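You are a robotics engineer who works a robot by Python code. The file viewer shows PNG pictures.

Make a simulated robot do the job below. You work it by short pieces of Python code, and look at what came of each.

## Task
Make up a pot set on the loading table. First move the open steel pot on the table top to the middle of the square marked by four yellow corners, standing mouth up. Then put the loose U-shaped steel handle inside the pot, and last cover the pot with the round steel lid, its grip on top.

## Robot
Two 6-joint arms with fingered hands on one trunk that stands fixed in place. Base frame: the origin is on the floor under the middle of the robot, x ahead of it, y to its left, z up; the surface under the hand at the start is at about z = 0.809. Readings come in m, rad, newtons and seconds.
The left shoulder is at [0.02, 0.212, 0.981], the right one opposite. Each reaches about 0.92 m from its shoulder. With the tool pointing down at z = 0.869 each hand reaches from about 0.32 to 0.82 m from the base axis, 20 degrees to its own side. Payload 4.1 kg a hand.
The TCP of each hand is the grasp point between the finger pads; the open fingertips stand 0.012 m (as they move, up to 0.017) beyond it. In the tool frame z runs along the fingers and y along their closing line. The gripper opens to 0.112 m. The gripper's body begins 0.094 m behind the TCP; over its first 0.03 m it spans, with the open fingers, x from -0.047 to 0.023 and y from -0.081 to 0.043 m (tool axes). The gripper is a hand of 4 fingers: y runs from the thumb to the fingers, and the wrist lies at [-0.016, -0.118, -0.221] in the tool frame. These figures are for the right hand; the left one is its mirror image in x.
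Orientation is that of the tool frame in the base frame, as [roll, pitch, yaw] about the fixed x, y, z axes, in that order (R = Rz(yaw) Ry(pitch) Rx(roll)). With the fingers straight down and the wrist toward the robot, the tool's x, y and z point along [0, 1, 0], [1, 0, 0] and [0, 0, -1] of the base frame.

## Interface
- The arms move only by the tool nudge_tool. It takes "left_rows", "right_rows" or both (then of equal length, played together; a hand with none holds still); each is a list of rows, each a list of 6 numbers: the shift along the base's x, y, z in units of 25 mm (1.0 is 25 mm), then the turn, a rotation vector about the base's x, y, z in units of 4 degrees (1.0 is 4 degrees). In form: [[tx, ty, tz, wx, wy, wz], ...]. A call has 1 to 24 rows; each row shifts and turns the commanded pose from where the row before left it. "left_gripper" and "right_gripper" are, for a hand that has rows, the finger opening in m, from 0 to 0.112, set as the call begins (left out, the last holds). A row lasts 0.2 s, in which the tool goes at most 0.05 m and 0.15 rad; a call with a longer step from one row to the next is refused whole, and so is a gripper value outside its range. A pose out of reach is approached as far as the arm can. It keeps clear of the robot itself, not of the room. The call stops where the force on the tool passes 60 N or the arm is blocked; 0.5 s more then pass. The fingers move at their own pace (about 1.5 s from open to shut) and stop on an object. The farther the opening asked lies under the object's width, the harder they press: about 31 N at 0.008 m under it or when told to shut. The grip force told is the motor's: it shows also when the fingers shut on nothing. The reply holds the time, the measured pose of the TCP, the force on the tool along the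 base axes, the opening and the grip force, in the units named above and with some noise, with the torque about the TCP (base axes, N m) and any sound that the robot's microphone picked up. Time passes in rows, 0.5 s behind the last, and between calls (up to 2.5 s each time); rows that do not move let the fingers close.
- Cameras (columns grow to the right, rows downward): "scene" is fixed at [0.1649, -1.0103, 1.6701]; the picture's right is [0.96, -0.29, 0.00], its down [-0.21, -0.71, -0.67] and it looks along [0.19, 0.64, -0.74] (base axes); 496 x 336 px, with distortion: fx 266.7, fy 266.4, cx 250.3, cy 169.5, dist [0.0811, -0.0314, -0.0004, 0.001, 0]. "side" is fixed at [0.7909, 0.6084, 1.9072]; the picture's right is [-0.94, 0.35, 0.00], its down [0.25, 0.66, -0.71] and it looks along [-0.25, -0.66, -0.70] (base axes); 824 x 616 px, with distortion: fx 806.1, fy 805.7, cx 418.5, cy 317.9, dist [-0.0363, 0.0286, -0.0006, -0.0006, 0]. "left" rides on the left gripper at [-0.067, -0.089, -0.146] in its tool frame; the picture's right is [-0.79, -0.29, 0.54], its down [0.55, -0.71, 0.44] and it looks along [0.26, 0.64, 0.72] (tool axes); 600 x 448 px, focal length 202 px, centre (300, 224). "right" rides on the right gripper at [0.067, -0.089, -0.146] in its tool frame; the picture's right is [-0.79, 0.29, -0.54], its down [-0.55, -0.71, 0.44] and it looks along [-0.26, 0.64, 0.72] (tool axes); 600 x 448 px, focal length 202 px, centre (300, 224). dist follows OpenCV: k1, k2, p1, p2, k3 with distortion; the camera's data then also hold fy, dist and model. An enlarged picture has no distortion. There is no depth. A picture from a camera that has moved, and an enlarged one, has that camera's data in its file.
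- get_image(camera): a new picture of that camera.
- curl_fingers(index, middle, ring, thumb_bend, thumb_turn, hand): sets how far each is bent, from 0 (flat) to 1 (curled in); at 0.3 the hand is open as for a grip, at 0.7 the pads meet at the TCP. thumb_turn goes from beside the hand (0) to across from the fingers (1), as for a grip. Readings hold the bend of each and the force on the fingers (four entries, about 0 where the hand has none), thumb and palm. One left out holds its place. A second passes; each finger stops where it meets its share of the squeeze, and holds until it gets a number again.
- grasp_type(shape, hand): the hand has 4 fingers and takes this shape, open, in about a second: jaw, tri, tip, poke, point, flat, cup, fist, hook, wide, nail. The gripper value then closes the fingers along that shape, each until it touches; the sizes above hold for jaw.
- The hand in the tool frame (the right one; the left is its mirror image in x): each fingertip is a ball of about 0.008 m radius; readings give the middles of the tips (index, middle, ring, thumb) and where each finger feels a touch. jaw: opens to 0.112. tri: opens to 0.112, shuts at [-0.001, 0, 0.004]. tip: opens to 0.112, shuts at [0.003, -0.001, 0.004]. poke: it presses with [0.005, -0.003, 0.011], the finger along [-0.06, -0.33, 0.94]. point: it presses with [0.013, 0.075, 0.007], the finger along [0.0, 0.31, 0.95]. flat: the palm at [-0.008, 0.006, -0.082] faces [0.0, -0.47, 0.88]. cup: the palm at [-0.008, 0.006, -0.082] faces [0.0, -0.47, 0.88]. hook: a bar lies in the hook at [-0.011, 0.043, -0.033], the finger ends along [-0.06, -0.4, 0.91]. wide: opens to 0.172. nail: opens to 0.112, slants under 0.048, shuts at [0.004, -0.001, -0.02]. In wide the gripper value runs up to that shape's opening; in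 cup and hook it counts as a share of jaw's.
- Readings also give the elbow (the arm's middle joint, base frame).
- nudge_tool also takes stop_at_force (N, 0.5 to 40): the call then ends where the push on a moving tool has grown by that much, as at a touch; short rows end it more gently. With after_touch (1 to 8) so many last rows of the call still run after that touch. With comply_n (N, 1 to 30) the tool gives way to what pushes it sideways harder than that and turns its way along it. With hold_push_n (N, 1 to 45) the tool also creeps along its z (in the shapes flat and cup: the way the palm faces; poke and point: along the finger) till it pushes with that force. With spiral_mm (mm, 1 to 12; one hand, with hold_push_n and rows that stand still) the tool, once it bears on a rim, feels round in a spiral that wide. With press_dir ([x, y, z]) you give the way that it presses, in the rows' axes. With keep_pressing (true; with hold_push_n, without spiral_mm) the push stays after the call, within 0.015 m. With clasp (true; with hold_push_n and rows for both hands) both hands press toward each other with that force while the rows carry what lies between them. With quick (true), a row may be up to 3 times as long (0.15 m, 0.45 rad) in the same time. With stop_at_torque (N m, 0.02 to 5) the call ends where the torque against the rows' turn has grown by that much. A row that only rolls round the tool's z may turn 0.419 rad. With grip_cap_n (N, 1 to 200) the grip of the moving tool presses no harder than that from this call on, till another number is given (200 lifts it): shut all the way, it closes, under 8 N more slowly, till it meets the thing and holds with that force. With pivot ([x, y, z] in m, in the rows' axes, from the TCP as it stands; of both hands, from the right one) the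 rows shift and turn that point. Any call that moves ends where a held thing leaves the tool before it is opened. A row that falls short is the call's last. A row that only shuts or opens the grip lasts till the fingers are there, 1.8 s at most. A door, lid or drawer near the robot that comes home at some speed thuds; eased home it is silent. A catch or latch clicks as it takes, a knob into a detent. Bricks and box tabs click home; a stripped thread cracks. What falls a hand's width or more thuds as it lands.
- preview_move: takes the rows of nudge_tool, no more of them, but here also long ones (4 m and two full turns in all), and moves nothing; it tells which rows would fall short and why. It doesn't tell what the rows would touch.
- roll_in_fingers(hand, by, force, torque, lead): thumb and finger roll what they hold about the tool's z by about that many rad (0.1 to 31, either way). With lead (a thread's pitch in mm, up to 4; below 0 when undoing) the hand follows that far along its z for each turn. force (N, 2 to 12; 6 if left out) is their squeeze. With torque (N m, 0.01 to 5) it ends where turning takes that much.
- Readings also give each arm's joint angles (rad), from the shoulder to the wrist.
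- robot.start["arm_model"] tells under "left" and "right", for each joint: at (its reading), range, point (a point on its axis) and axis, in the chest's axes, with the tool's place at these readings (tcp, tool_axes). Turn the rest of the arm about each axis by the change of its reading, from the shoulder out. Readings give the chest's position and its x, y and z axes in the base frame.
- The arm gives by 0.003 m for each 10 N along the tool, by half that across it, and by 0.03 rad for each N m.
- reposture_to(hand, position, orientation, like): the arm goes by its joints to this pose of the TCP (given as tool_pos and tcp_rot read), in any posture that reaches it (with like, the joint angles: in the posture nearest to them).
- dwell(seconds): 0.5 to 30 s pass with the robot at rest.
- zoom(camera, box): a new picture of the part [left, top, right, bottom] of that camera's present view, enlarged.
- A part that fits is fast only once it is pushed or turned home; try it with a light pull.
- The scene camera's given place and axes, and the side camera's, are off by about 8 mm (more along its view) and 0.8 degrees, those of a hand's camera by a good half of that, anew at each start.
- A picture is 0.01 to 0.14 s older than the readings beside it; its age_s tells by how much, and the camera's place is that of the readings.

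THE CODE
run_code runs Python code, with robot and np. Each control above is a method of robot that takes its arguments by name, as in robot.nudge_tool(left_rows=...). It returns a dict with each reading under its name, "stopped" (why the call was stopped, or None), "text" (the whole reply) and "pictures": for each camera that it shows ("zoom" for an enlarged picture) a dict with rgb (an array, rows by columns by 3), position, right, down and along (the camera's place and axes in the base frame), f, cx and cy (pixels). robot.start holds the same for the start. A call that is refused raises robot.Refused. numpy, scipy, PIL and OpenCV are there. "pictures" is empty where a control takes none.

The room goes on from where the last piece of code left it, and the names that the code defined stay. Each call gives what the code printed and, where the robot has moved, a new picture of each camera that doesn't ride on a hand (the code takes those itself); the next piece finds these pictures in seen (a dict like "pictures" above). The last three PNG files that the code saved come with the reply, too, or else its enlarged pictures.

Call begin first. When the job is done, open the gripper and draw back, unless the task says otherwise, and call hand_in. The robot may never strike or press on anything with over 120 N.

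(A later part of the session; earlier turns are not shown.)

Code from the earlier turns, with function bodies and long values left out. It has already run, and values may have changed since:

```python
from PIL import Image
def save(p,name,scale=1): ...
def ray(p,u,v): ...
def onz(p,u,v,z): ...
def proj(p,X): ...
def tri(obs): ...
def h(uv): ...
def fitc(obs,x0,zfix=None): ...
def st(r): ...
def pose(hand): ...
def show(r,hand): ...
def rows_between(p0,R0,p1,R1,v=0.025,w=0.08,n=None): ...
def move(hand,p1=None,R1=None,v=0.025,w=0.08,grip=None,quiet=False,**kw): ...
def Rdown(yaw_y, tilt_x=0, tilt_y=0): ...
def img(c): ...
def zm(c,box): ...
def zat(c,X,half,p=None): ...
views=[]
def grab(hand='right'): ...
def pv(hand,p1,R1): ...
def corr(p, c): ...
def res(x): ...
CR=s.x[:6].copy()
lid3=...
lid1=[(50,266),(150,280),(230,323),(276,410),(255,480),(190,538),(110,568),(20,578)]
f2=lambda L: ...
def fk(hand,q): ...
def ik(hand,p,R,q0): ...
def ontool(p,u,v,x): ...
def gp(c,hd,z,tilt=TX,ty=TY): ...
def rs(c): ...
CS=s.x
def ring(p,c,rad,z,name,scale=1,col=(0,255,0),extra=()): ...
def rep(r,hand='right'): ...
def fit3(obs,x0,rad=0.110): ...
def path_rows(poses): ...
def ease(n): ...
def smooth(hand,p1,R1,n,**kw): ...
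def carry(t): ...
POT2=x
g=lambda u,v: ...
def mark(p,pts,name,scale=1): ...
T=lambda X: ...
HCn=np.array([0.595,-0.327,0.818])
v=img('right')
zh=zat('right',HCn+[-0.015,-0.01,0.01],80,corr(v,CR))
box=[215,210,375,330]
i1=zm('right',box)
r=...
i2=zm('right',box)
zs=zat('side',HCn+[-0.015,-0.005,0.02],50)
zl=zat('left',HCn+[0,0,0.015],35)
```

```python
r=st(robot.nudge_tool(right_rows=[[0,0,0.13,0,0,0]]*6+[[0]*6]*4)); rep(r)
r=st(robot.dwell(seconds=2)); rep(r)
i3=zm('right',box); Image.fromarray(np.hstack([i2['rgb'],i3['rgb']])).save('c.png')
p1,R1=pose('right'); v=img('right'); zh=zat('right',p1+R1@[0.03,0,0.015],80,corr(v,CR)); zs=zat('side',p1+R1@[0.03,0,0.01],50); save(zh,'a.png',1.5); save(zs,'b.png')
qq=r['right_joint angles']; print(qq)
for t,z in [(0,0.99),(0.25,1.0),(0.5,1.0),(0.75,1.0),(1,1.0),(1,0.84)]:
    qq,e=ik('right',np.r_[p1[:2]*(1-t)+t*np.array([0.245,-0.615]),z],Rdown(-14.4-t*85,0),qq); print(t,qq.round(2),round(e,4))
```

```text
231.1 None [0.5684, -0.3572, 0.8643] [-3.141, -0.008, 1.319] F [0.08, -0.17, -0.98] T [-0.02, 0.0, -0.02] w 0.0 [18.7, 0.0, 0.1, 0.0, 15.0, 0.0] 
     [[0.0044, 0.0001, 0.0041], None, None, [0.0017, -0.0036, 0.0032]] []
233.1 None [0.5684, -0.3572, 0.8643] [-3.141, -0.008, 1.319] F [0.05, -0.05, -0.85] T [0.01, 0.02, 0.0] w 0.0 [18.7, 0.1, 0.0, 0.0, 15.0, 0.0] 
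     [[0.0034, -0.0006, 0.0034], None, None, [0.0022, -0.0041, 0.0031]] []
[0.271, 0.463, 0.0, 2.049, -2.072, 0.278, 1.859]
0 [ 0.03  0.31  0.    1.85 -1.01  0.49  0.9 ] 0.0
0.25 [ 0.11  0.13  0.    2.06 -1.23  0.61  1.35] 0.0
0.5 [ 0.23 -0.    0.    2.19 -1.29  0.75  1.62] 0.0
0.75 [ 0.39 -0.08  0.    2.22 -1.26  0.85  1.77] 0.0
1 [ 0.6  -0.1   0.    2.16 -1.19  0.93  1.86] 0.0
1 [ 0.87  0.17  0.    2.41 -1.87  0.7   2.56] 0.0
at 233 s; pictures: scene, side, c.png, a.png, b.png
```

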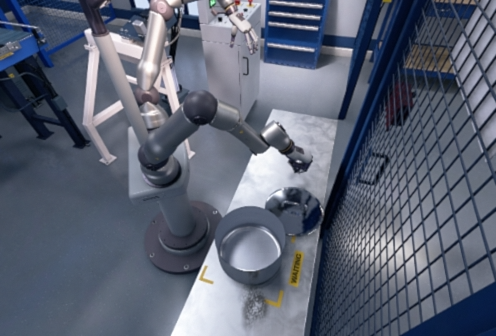

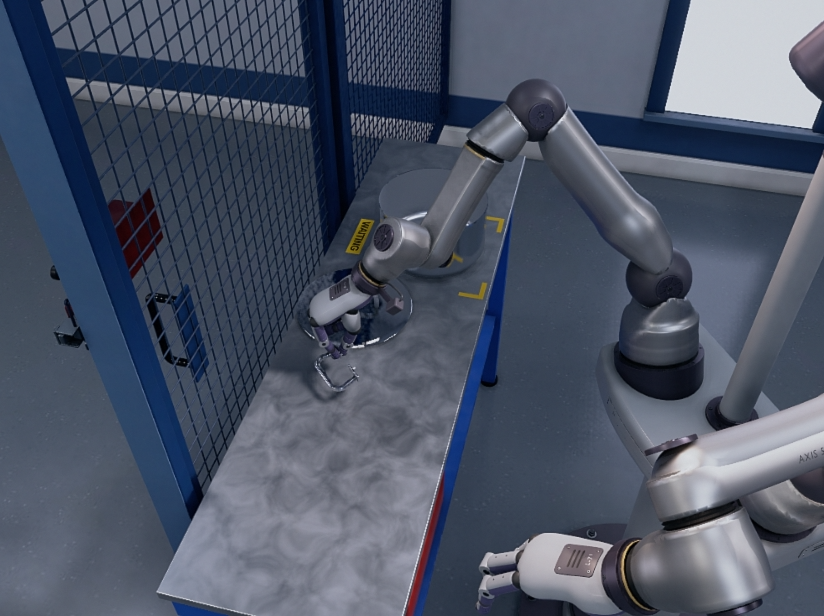

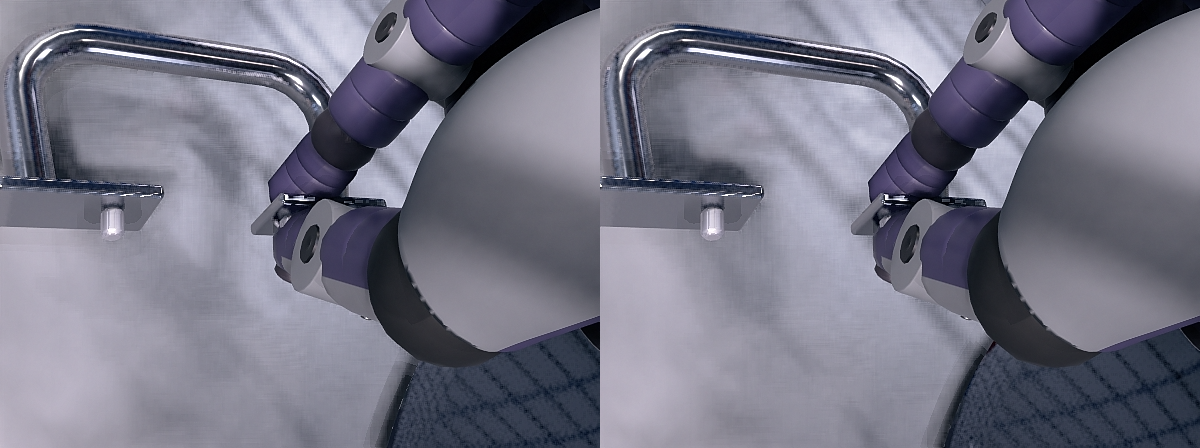

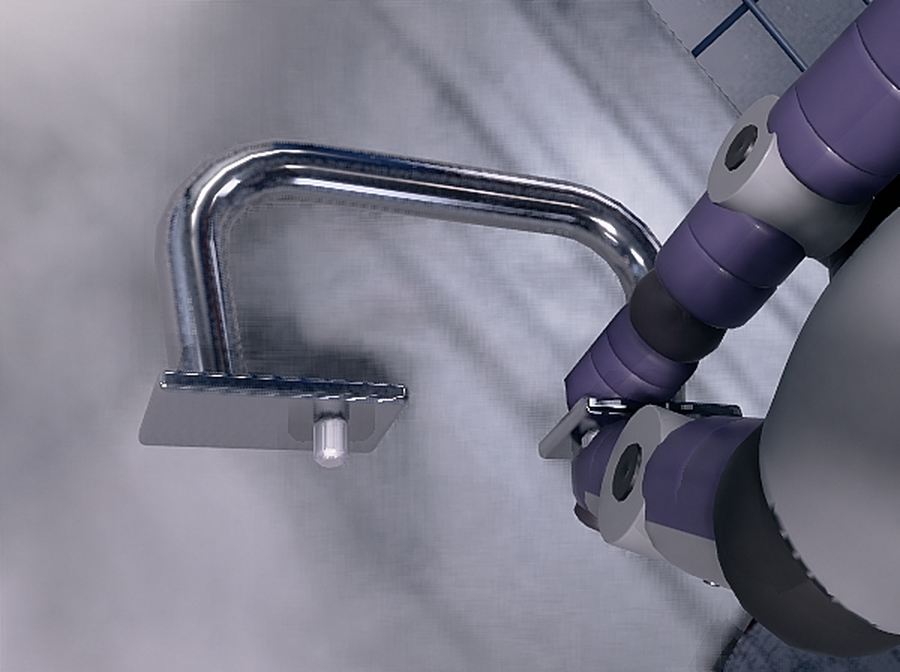

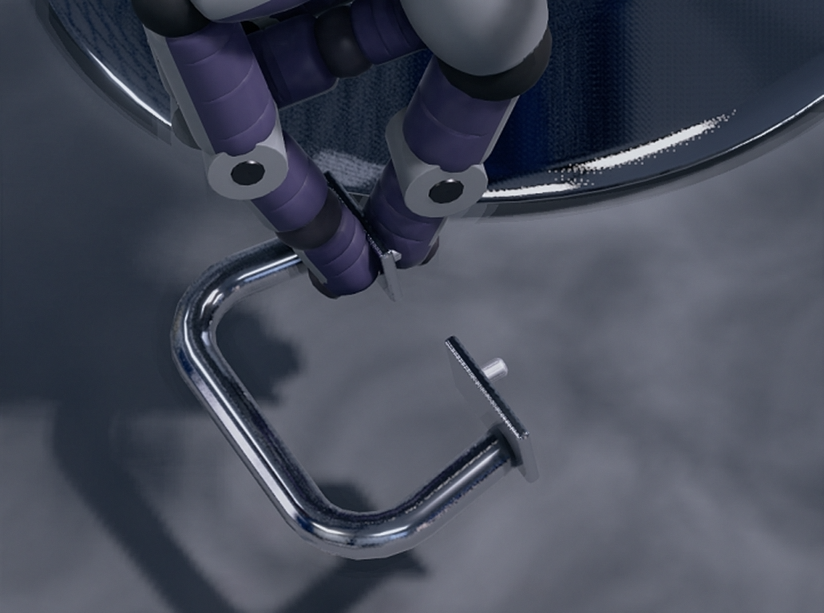

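```python
ZH=corr(zh,CR); ZS=corr(zs,CS)
for n,a_,b_ in [('+out top',(163,378),(524,436)),('+out bot',(143,443),(533,481)),('+in top',(405,392),(451,341))]:
    X,e=tri([(ZH,*g(*a_)),(ZS,*b_)]); print(n,T(X),round(e[0],4))
HP=-105; RP=Rdown(HP,0)
tgt=np.r_[POT2[:2],0]+RP@np.array([-0.02,0.008,0]); print(tgt)
r=smooth('right',[0.555,-0.36,1.0],Rdown(-35,0),18); rep(r)
if not r['stopped']:
    print(pv('right',np.r_[tgt[:2],1.0],RP))
    r=smooth('right',np.r_[tgt[:2],1.0],RP,24); rep(r)
r=st(robot.dwell(seconds=0.5)); rep(r)
v=img('right'); ring(corr(v,CR),POT2,POT2[2],POT2[3],'r.png',2); save(zat('scene',[POT2[0],POT2[1],0.95],70),'b.png',2)
```

```text
+out top [ 0.0638 -0.0335  0.0034] 0.0006
+out bot [ 0.0606 -0.0352  0.0216] 0.0001
+in top [ 0.0362 -0.0197  0.0011] 0.001
[ 0.2517 -0.6257  0.    ]
237.0 None [0.5539, -0.3598, 0.9986] [3.139, 0.004, 0.966] F [0.8, 0.3, -0.4] T [-0.01, 0.02, 0.02] w 0.0 [18.2, 0.1, 0.0, 0.0, 15.0, 0.0] 
     [[0.0033, -0.0004, 0.004], None, None, [0.0019, -0.0044, 0.0029]] []
every row is in reach
right fingertips at the last pose, as now bent (base frame): [[0.258, -0.628, 0.997], [0.247, -0.603, 1.054], [0.233, -0.594, 1.064], [0.254, -0.616, 0.998]]
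242.1 None [0.2532, -0.6249, 1.0016] [3.14, 0.0, -0.264] F [0.0, 0.2, -0.7] T [-0.01, 0.03, 0.01] w 0.0 [17.7, 0.0, 0.0, 0.0, 14.9, 0.0] 
     [[0.0043, -0.0009, 0.0044], None, None, [0.0017, -0.0051, 0.0035]] []
242.6 None [0.2532, -0.6248, 1.0015] [3.14, 0.0, -0.264] F [0.1, 0.03, -0.94] T [0.01, 0.02, 0.02] w 0.0 [17.7, 0.0, 0.0, 0.0, 14.9, 0.1] 
     [[0.0038, 0.0, 0.0049], None, None, [0.0027, -0.004, 0.0036]] []
at 243 s; pictures: scene, side, r.png, b.png
```

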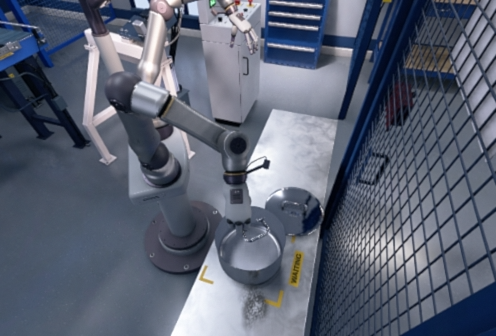

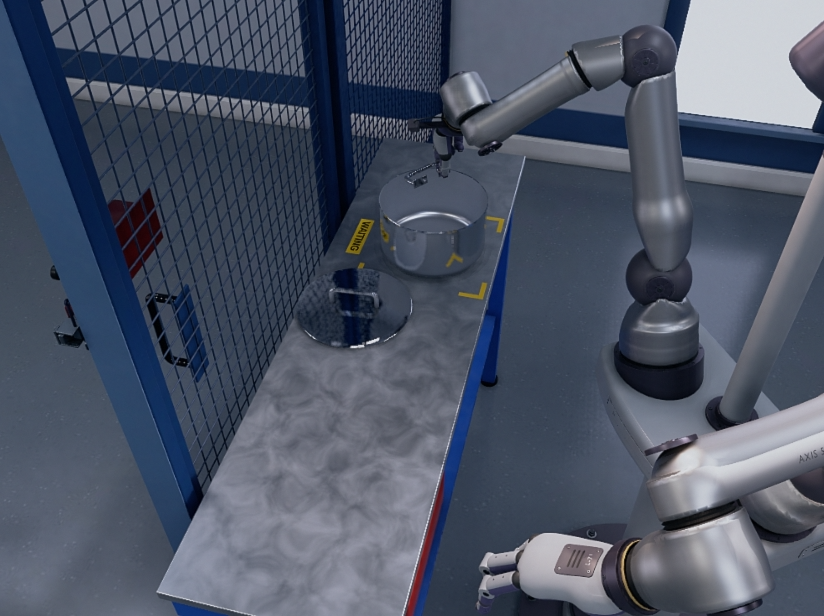

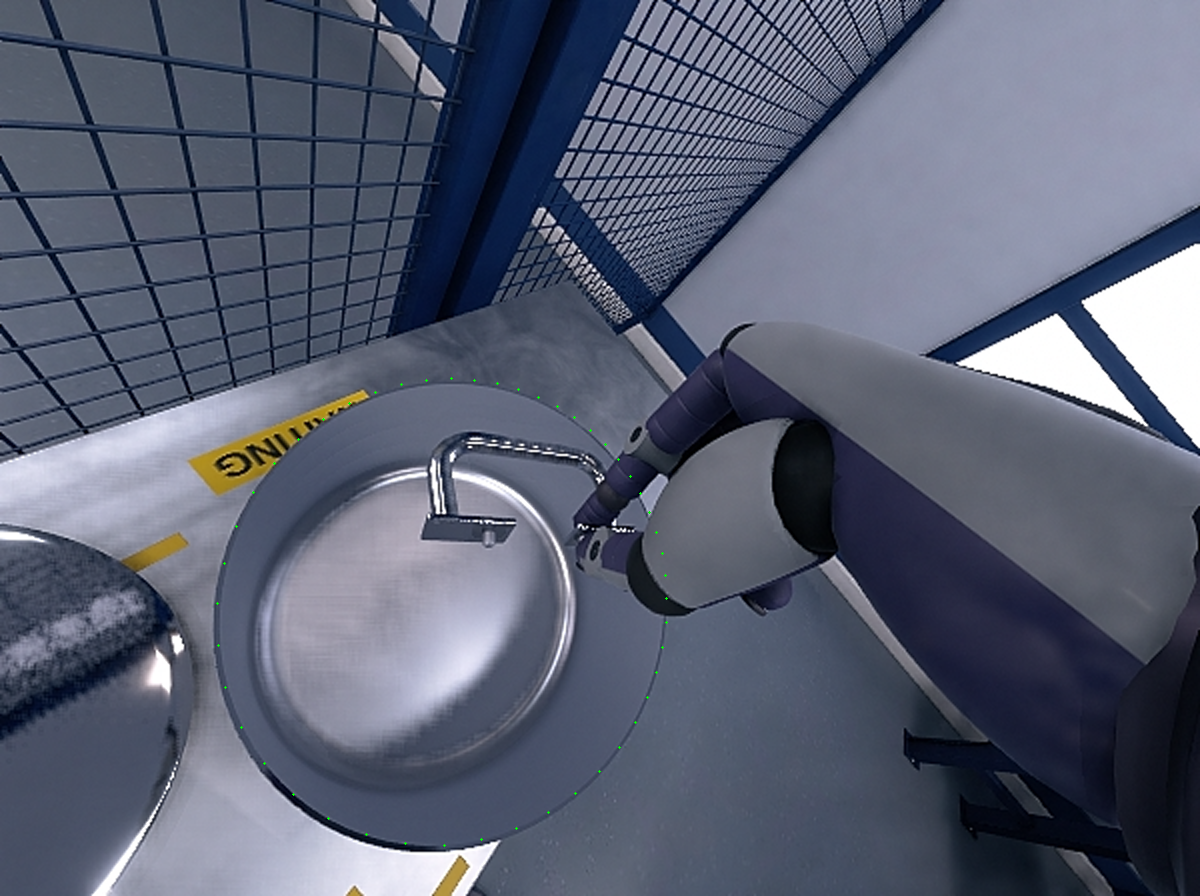

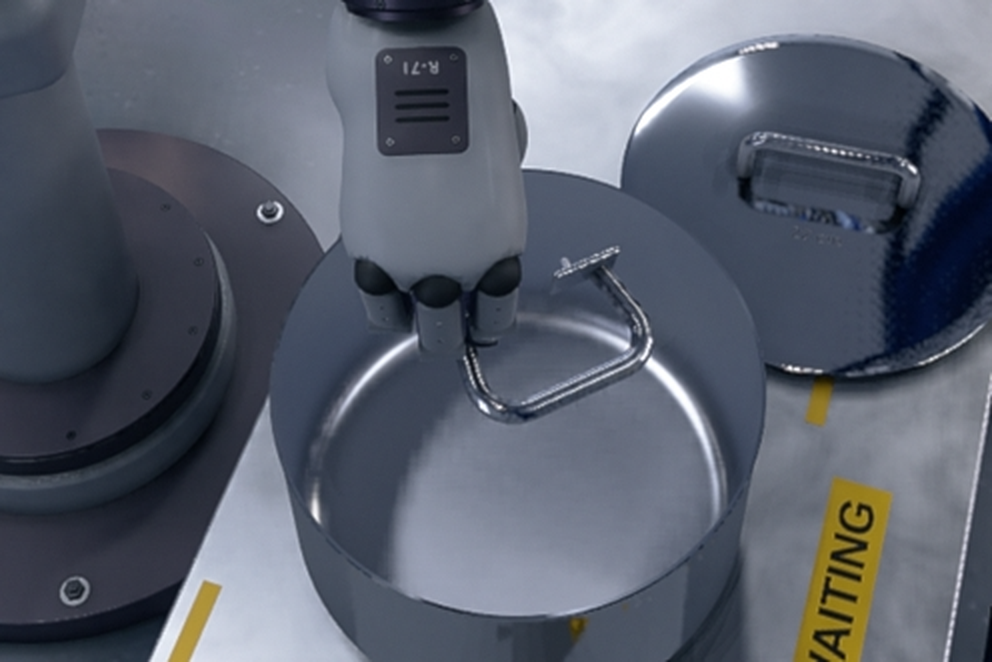

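```python
print(pv('right',np.r_[tgt[:2],0.828],RP))
r=move('right',np.r_[tgt[:2],0.93],RP,v=0.012,quiet=True); rep(r)
r=move('right',np.r_[tgt[:2],0.855],RP,v=0.008,stop_at_force=3,quiet=True); rep(r)
if not r['stopped']:
    r=st(robot.nudge_tool(right_rows=[[0,0,-0.06,0,0,0]]*20,stop_at_force=2)); rep(r)
r=st(robot.dwell(seconds=0.5)); rep(r)
v=img('right'); save(v,'r.png',2); save(zat('scene',[POT2[0],POT2[1],0.9],60),'b.png',2); save(zat('side',[POT2[0],POT2[1],0.93],100),'a.png')
```

```text
every row is in reach
right fingertips at the last pose, as now bent (base frame): [[0.257, -0.63, 0.824], [0.246, -0.605, 0.881], [0.232, -0.596, 0.891], [0.254, -0.617, 0.825]]
244.3 None [0.2536, -0.6237, 0.9299] [3.14, 0.0, -0.264] F [-0.3, -0.4, -0.9] T [0.0, 0.03, 0.01] w 0.0 [17.6, 0.0, 0.1, 0.0, 14.7, 0.1] 
     [[0.004, -0.0007, 0.0035], None, None, [0.0022, -0.0034, 0.0044]] []
247.7 None [0.2503, -0.6262, 0.8548] [3.14, 0.0, -0.262] F [-0.3, -0.4, -0.5] T [0.04, 0.06, 0.01] w 0.0 [17.3, 0.1, 0.0, 0.0, 14.8, 0.1] 
     [[0.0043, -0.0014, 0.0042], None, None, [0.0023, -0.0046, 0.0037]] []
252.2 stopped in row 20 (right hand): the force on the tool changed by as much as was asked; the commanded pose now lies on the row's line, as far along as the tool got [0.2501, -0.6287, 0.8278] [3.14, -0.002, -0.264] F [-0.2, 0.1, 0.6] T [-0.02, -0.08, 0.01] w 0.0 [17.7, 0.0, 0.0, 0.0, 14.7, 0.0] 
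     [[0.0041, -0.0014, 0.0042], None, None, [0.0012, -0.0049, 0.0031]] []
252.8 None [0.2501, -0.6287, 0.8279] [3.139, -0.002, -0.264] F [0.15, 0.07, -0.1] T [-0.03, -0.04, 0.01] w 0.0 [17.7, 0.0, 0.0, 0.1, 14.5, 0.0] 
     [[0.0034, -0.001, 0.004], None, None, [0.0014, -0.0052, 0.003]] []
at 253 s; pictures: scene, side, r.png, b.png, a.png
```

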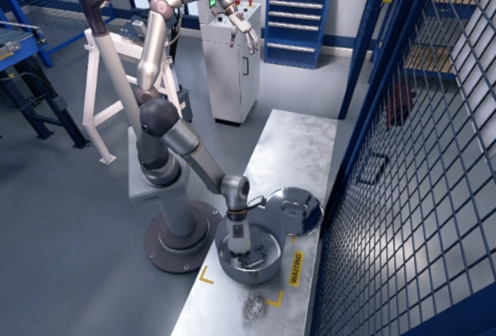

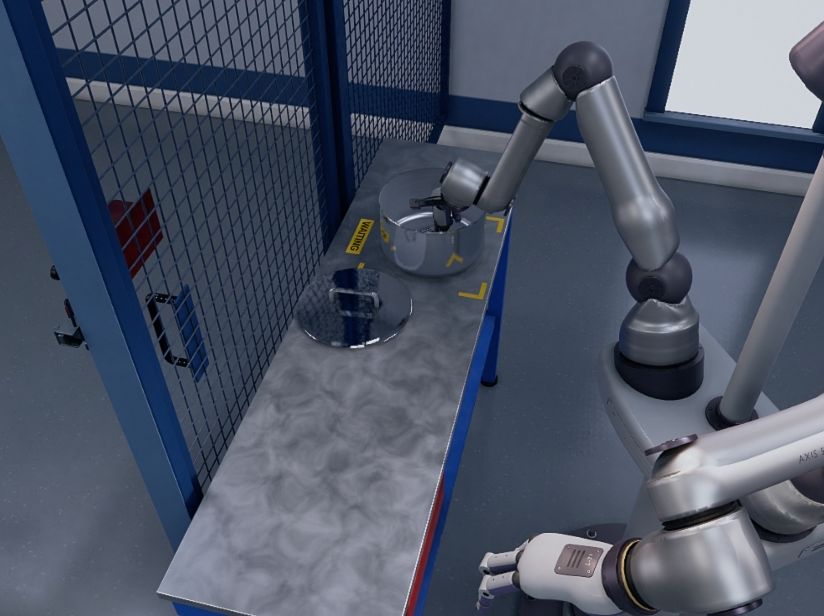

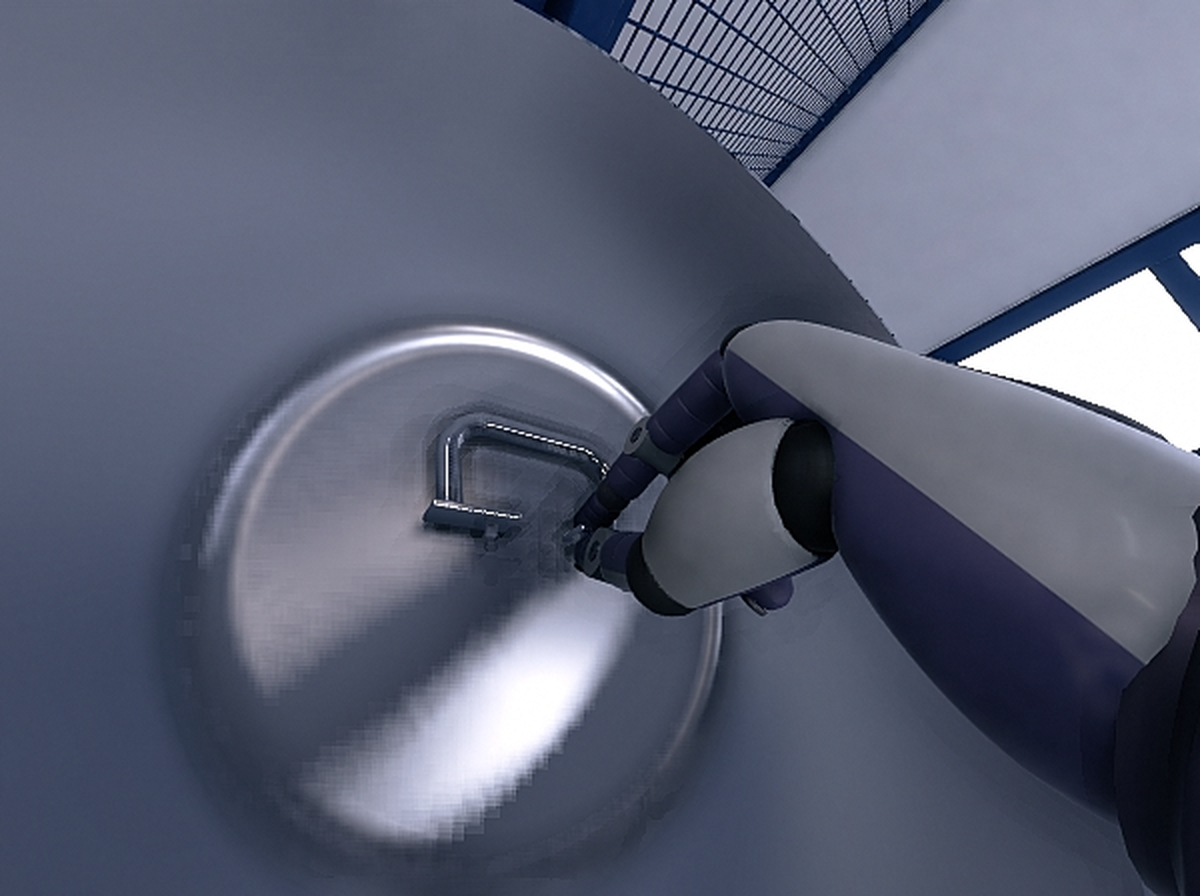

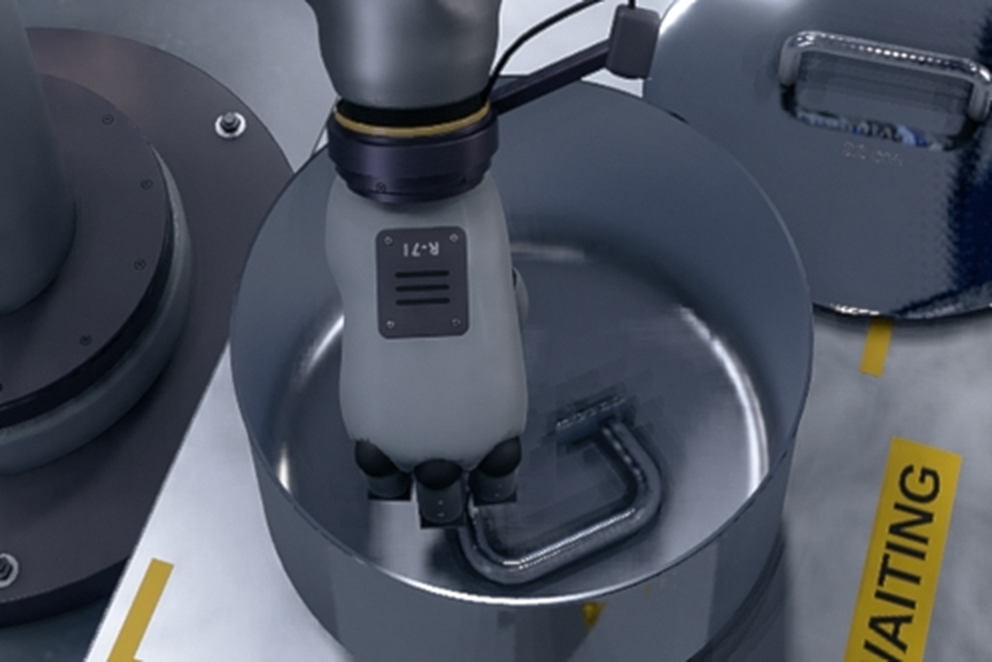

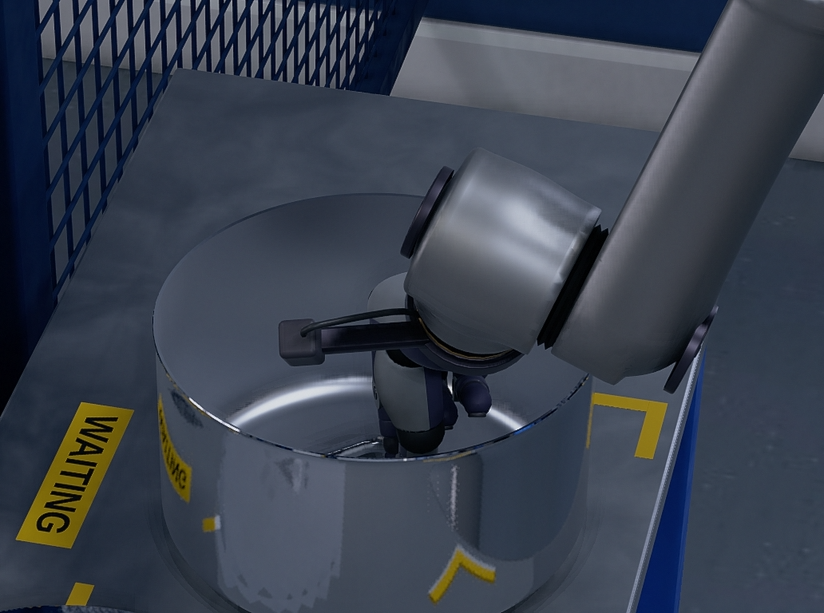

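```python
r=st(robot.nudge_tool(right_rows=[[0]*6]*6,right_gripper=0.02)); rep(r)
r=move('right',pose('right')[0]+[0,0,0.03],v=0.005,stop_at_force=3,quiet=True); rep(r)
i1=img('right')
if not r['stopped']:
    r=move('right',np.r_[pose('right')[0][:2],1.02],v=0.015,quiet=True); rep(r)
v10=grab(); ring(corr(v10,CR),POT2,POT2[2],POT2[3],'r.png',2); save(i1,'a.png',1.5)
```

```text
254.9 None [0.2502, -0.6288, 0.8279] [3.139, 0.0, -0.264] F [0.18, -0.05, 0.18] T [0.0, 0.01, 0.01] w 0.0201 [0.5, 0.1, 0.0, 0.0, 0.1, 0.0] 
     [[0.0038, 0.0187, 0.0086], None, None, None] []
256.7 None [0.2501, -0.6265, 0.8586] [3.139, -0.002, -0.264] F [0.2, -0.6, -0.8] T [-0.01, -0.02, 0.0] w 0.02 [0.0, 0.1, 0.1, 0.0, 0.0, 0.0] 
     None []
259.3 None [0.2496, -0.6297, 1.0209] [3.14, 0.0, -0.264] F [0.1, 0.2, 0.0] T [0.0, 0.0, 0.02] w 0.02 [0.1, 0.0, 0.0, 0.0, 0.0, 0.0] 
     None []
at 260 s; pictures: scene, side, r.png, a.png
```

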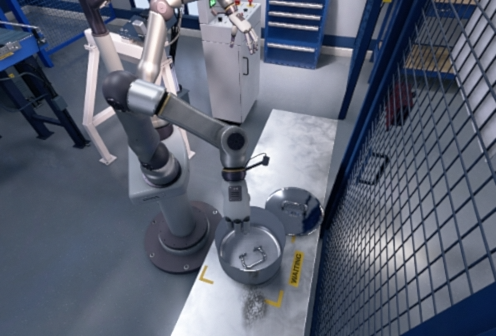

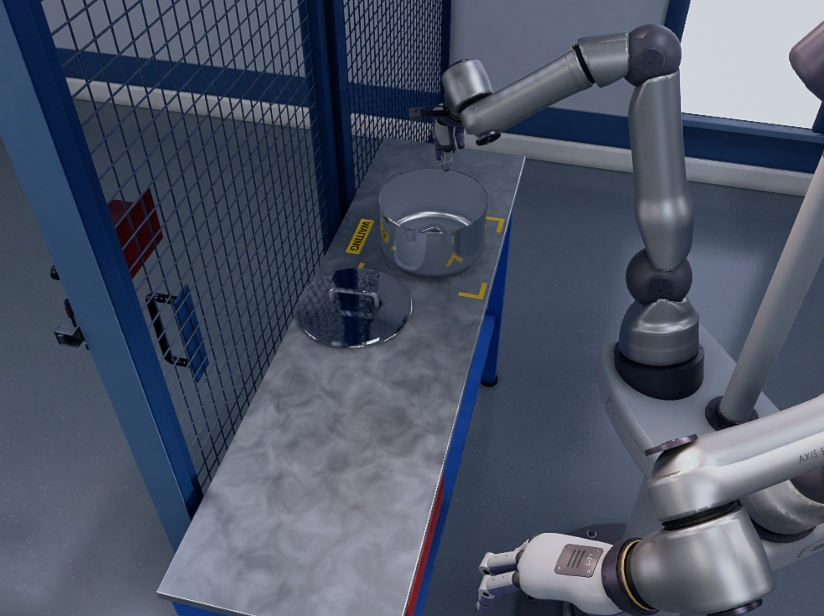

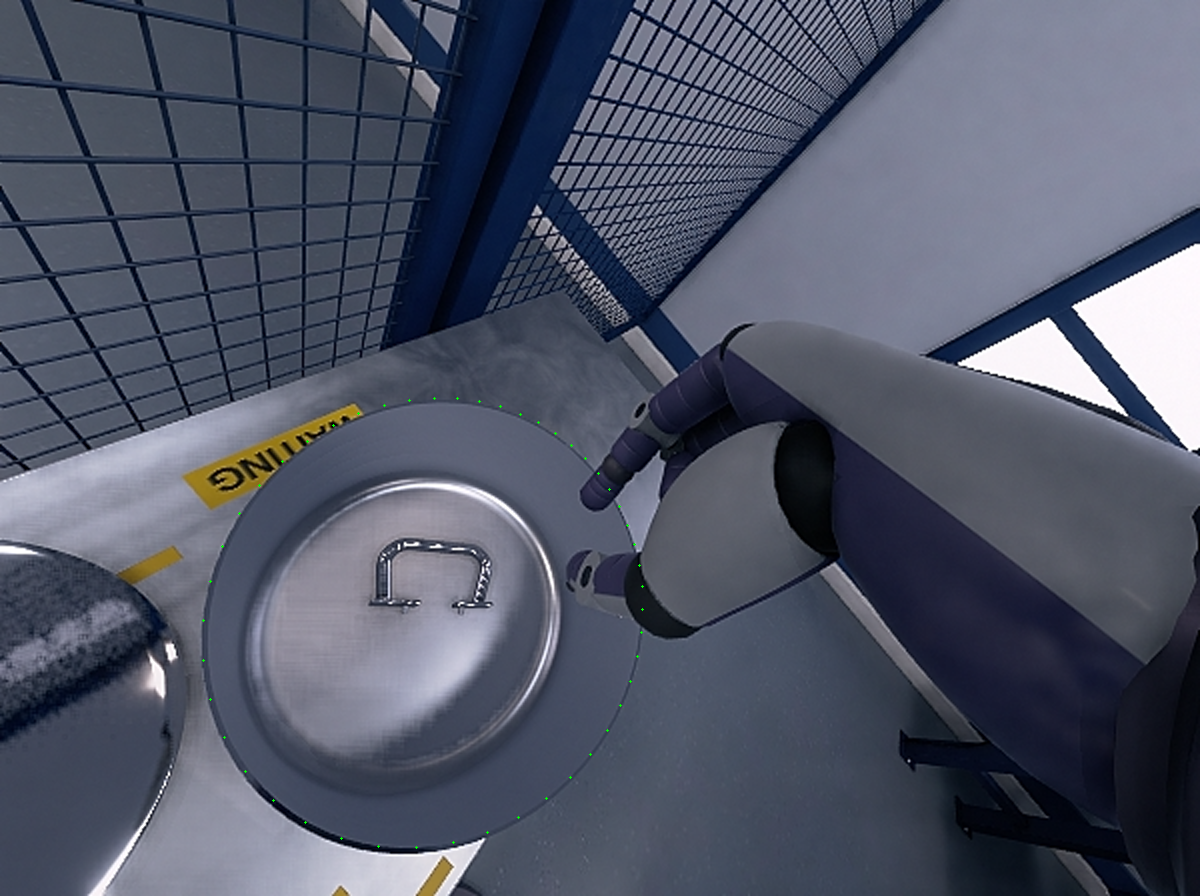

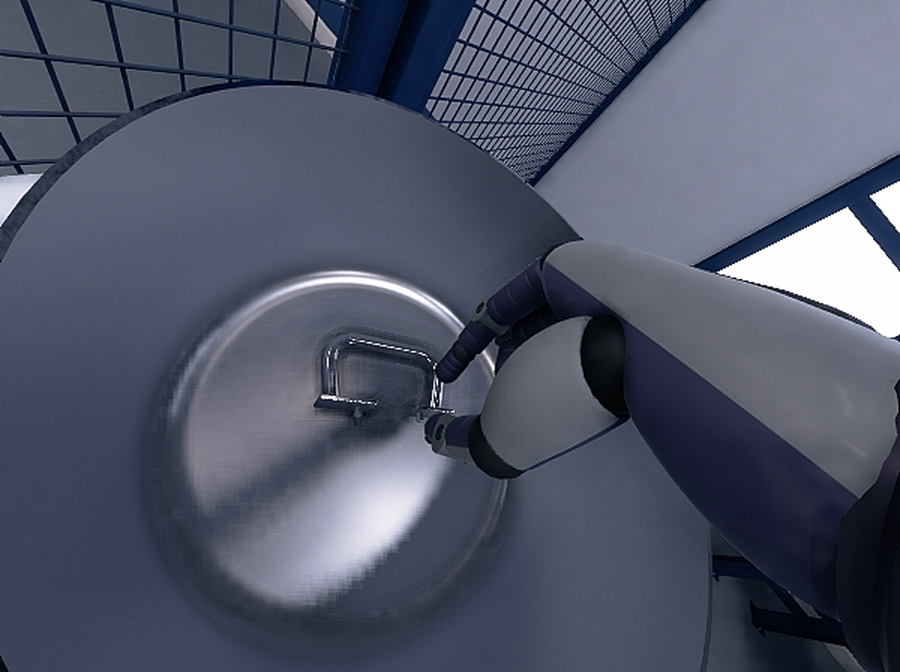

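```python
r=st(robot.grasp_type(shape='jaw',hand='right'))
RL=Rdown(-120,0)
print(pv('right',[0.487,-0.503,0.97],RL))
move('right',[0.40,-0.55,1.02],Rdown(-115,0),grip=0.05,grip_cap_n=200,quiet=True)
r=move('right',[0.487,-0.503,0.95],RL); print(r['right_joint angles'])
vL=grab(); save(vL,'r.png',2)
LC=np.array([0.487,-0.503,0.84])
zh=zat('right',LC,90,corr(vL,CR)); zb=zat('scene',LC,42); zl=zat('left',LC,45)
save(zh,'a.png',1.5); save(zl,'l.png',1.5)
```

```text
every row is in reach
right fingertips at the last pose, as now bent (base frame): [[0.466, -0.561, 0.966], [0.447, -0.549, 0.966], [0.43, -0.534, 0.968], [0.519, -0.445, 0.968]]
t 264.2 stopped None
   tool_pos [0.4902, -0.5027, 0.9508];   tcp_rot [-3.135, 0.003, -0.521];   wrist_force [0.3, 0.2, -0.3];   torque [-0.03, -0.01, -0.02];   grip_width 0.0499;   finger_force 0.1;   bend [0.52, 0.52, 0.52, 0.52, 1.0];   finger forces [0.1, 0.0, 0.0, 0.0, 0.0, 0.0];
[0.127, 0.579, 0.0, 1.457, -0.918, 1.491, 2.297]
at 265 s; pictures: scene, side, r.png, a.png, l.png
```

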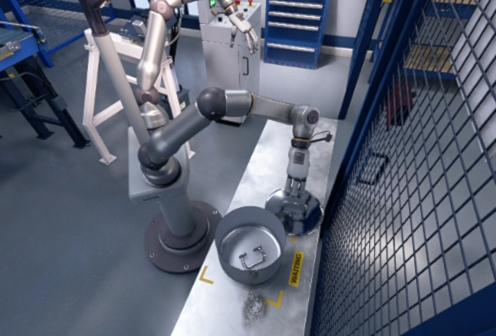

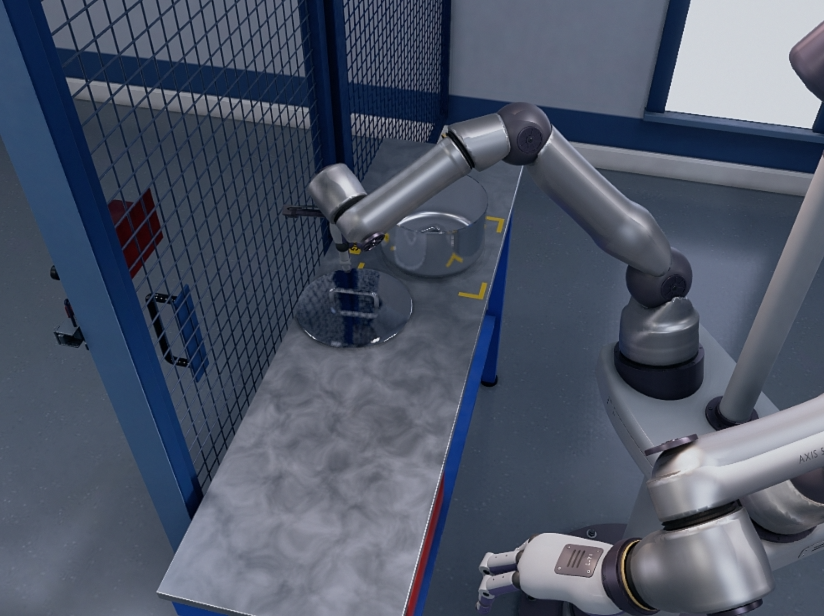

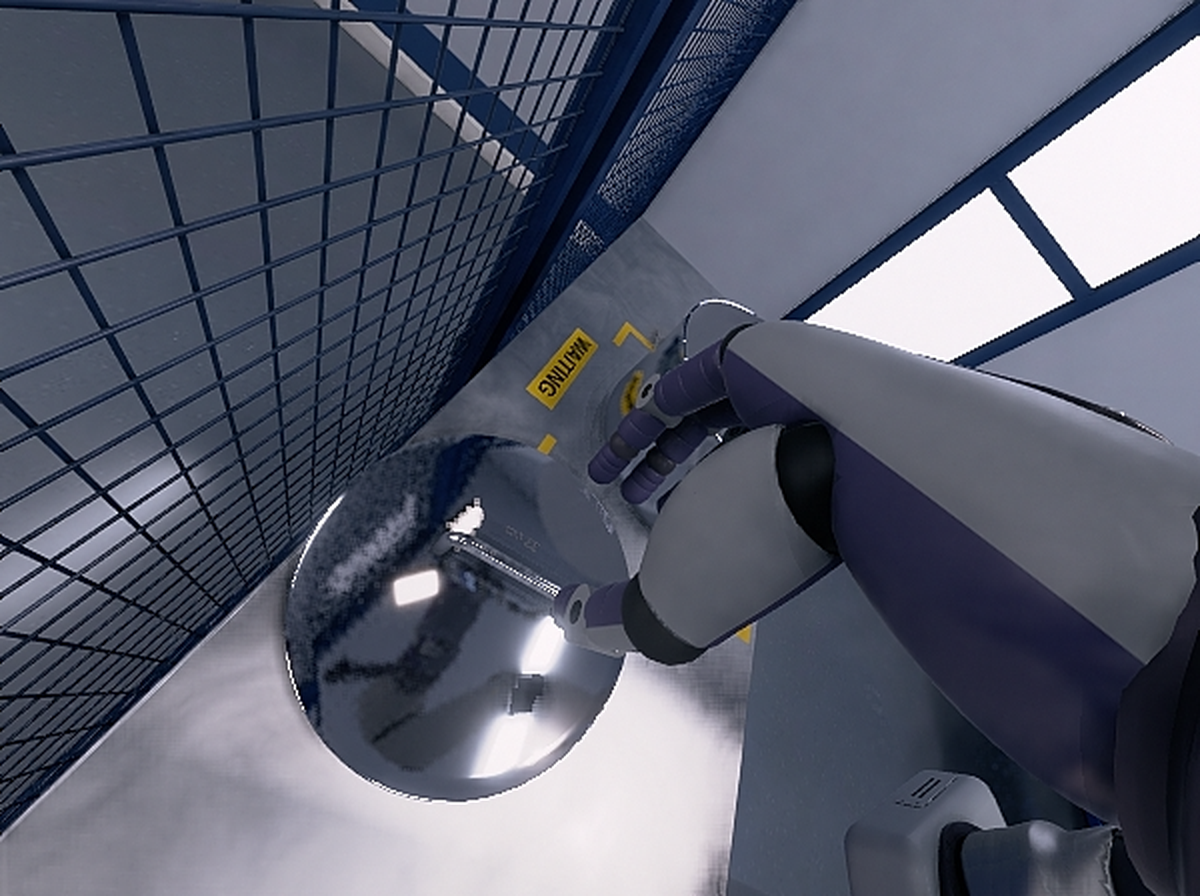

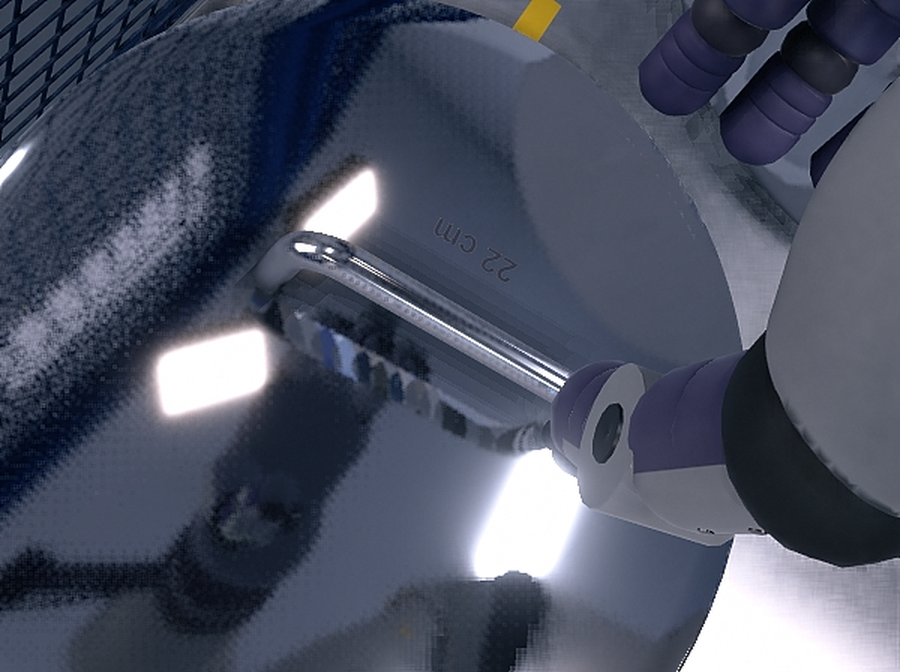

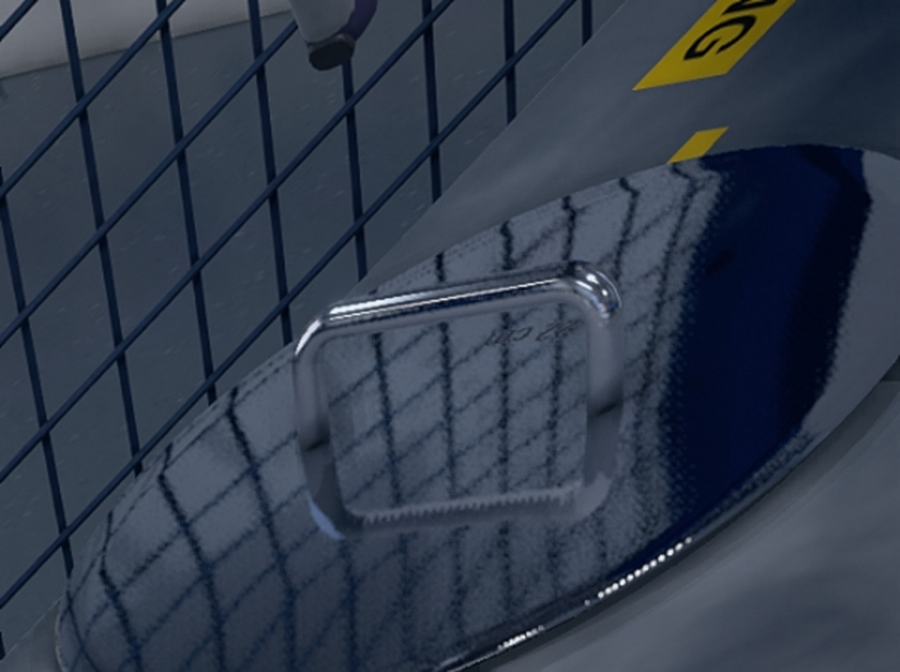

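```python
zs=zat('side',LC+[0,0,-0.015],70); save(zs,'b.png')
lidL=[(480,435),(400,451),(335,505),(292,580),(284,640),(305,720),(365,782),(445,802),(520,785),(590,728),(622,668),(600,497),(560,460)]
x,e=fitc([(corr(vL,CR),f2(lidL)),(corr(views[3],CR),f2(lid3)),(corr(views[1],CR),f2(lid1))],[0.49,-0.5,0.11,0.815]); print(x,e)
print(fitc([(corr(vL,CR),f2(lidL))],[0.49,-0.5,0.11,0.815],0.816))
ZH=corr(zh,CR)
for z in (0.85,0.855,0.86): print(z,onz(ZH,*g(360,273),z),onz(ZH,*g(550,379),z))
ZS=corr(zs,CS); ring(ZS,x,x[2],x[3],'b.png')
```

```text
[ 0.488  -0.5027  0.1134  0.8144] 0.0012186121435777953
(array([ 0.4887, -0.5025,  0.1135,  0.815 ]), np.float64(0.0013515509409714349))
0.85 [ 0.5137 -0.5178  0.85  ] [ 0.4655 -0.4901  0.85  ]
0.855 [ 0.5153 -0.5166  0.855 ] [ 0.4681 -0.4894  0.855 ]
0.86 [ 0.5169 -0.5154  0.86  ] [ 0.4707 -0.4888  0.86  ]
at 265 s; pictures: b.png
```

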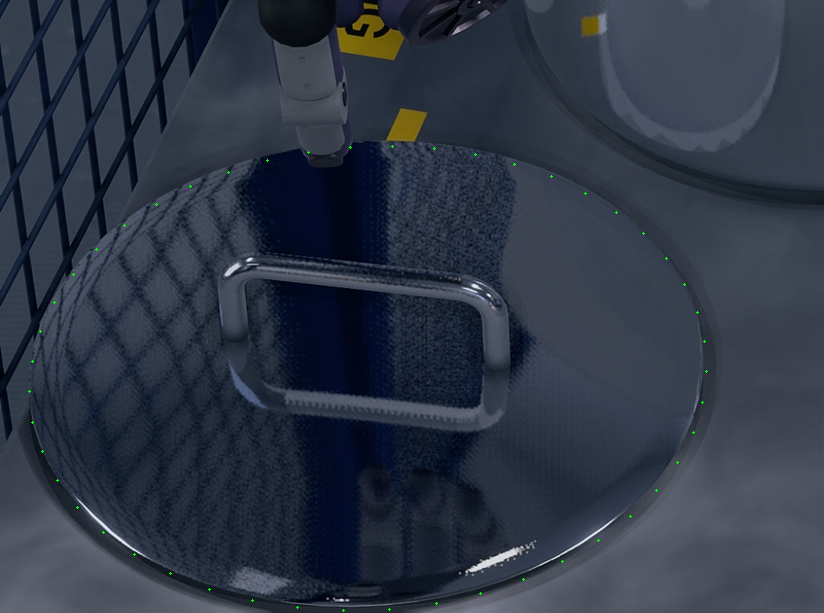

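```python
bdir=np.array([np.cos(np.radians(-30)),np.sin(np.radians(-30)),0]); bn=np.array([-bdir[1],bdir[0],0]); c_=np.array([0.4882,-0.5027,0])
def onplane(p,u,v):
    o,d=ray(p,u,v); X=o+d*((c_-o)@bn)/(d@bn); return round((X-c_)@bdir,4),round(X[2],4)
for n,uv in [('bar',(270,268)),('bar',(455,286)),('foot',(234,335)),('foot',(496,364)),('bar top',(360,265)),('bar bot',(360,289))]: print(n,onplane(ZS,*uv))
lidS=[(375,141),(250,161),(130,219),(55,297),(30,385),(60,476),(140,552),(250,597),(350,606),(470,591),(580,545),(668,463),(702,365),(680,275),(600,198),(490,155)]
print(fitc([(ZS,lidS),(corr(vL,CR),f2(lidL)),(corr(views[3],CR),f2(lid3))],[0.49,-0.5,0.11,0.815]))
```

```text
bar (np.float64(0.031), np.float64(0.8546))
bar (np.float64(-0.0313), np.float64(0.8553))
foot (np.float64(0.0455), np.float64(0.8223))
foot (np.float64(-0.044), np.float64(0.8218))
bar top (np.float64(0.0004), np.float64(0.8602))
bar bot (np.float64(0.0009), np.float64(0.8494))
(array([ 0.488 , -0.5031,  0.1132,  0.8156]), np.float64(0.0011346239508897775))
at 265 s; pictures: none, as the robot has not moved
```

```python
LG=c_+0.004*RL[:,0]
r=move('right',np.r_[LG[:2],0.885],RL,v=0.012,grip=0.04,quiet=True); rep(r)
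r=move('right',np.r_[LG[:2],0.849],RL,v=0.005,stop_at_force=2.5,quiet=True); rep(r)
zs=zat('side',LC,70); save(zs,'c.png')
if not r['stopped']:
    r=st(robot.nudge_tool(right_rows=[[0]*6]*8,right_gripper=0.0,grip_cap_n=22)); rep(r); print(r['right_finger_force'],r['right_fingertips'])
zb=zat('scene',LC,42); zl=zat('left',LC,45); save(zb,'b.png',1.5); save(zl,'l.png',1.5)
```

```text
266.4 None [0.4879, -0.5041, 0.8834] [3.14, 0.002, -0.52] F [-0.3, -0.1, -0.6] T [-0.01, -0.01, 0.02] w 0.0421 [0.0, 0.0, 0.0, 0.1, 0.0, 0.0] 
     None []
268.1 None [0.4918, -0.5038, 0.8489] [3.14, 0.002, -0.52] F [0.5, 0.3, 0.6] T [-0.03, -0.01, -0.04] w 0.0421 [0.1, 0.0, 0.0, 0.0, 0.0, 0.1] 
     None []
271.5 None [0.4919, -0.5039, 0.8485] [3.14, 0.002, -0.521] F [-0.08, -0.08, 0.01] T [-0.02, -0.04, 0.0] w 0.0001 [13.0, 3.4, 0.9, 0.0, 17.2, 0.1] 
     [[0.0055, 0.0036, -0.0047], [-0.0086, 0.0022, -0.0028], [-0.0287, 0.0043, -0.0081], [0.0008, -0.0027, -0.0051]] []
22.1 [[0.0055, 0.0039, 0.0036], [-0.0113, 0.002, 0.0033], [-0.0286, 0.0067, -0.0011], [-0.0001, -0.0069, 0.0004]]
at 272 s; pictures: scene, side, c.png, b.png, l.png
```

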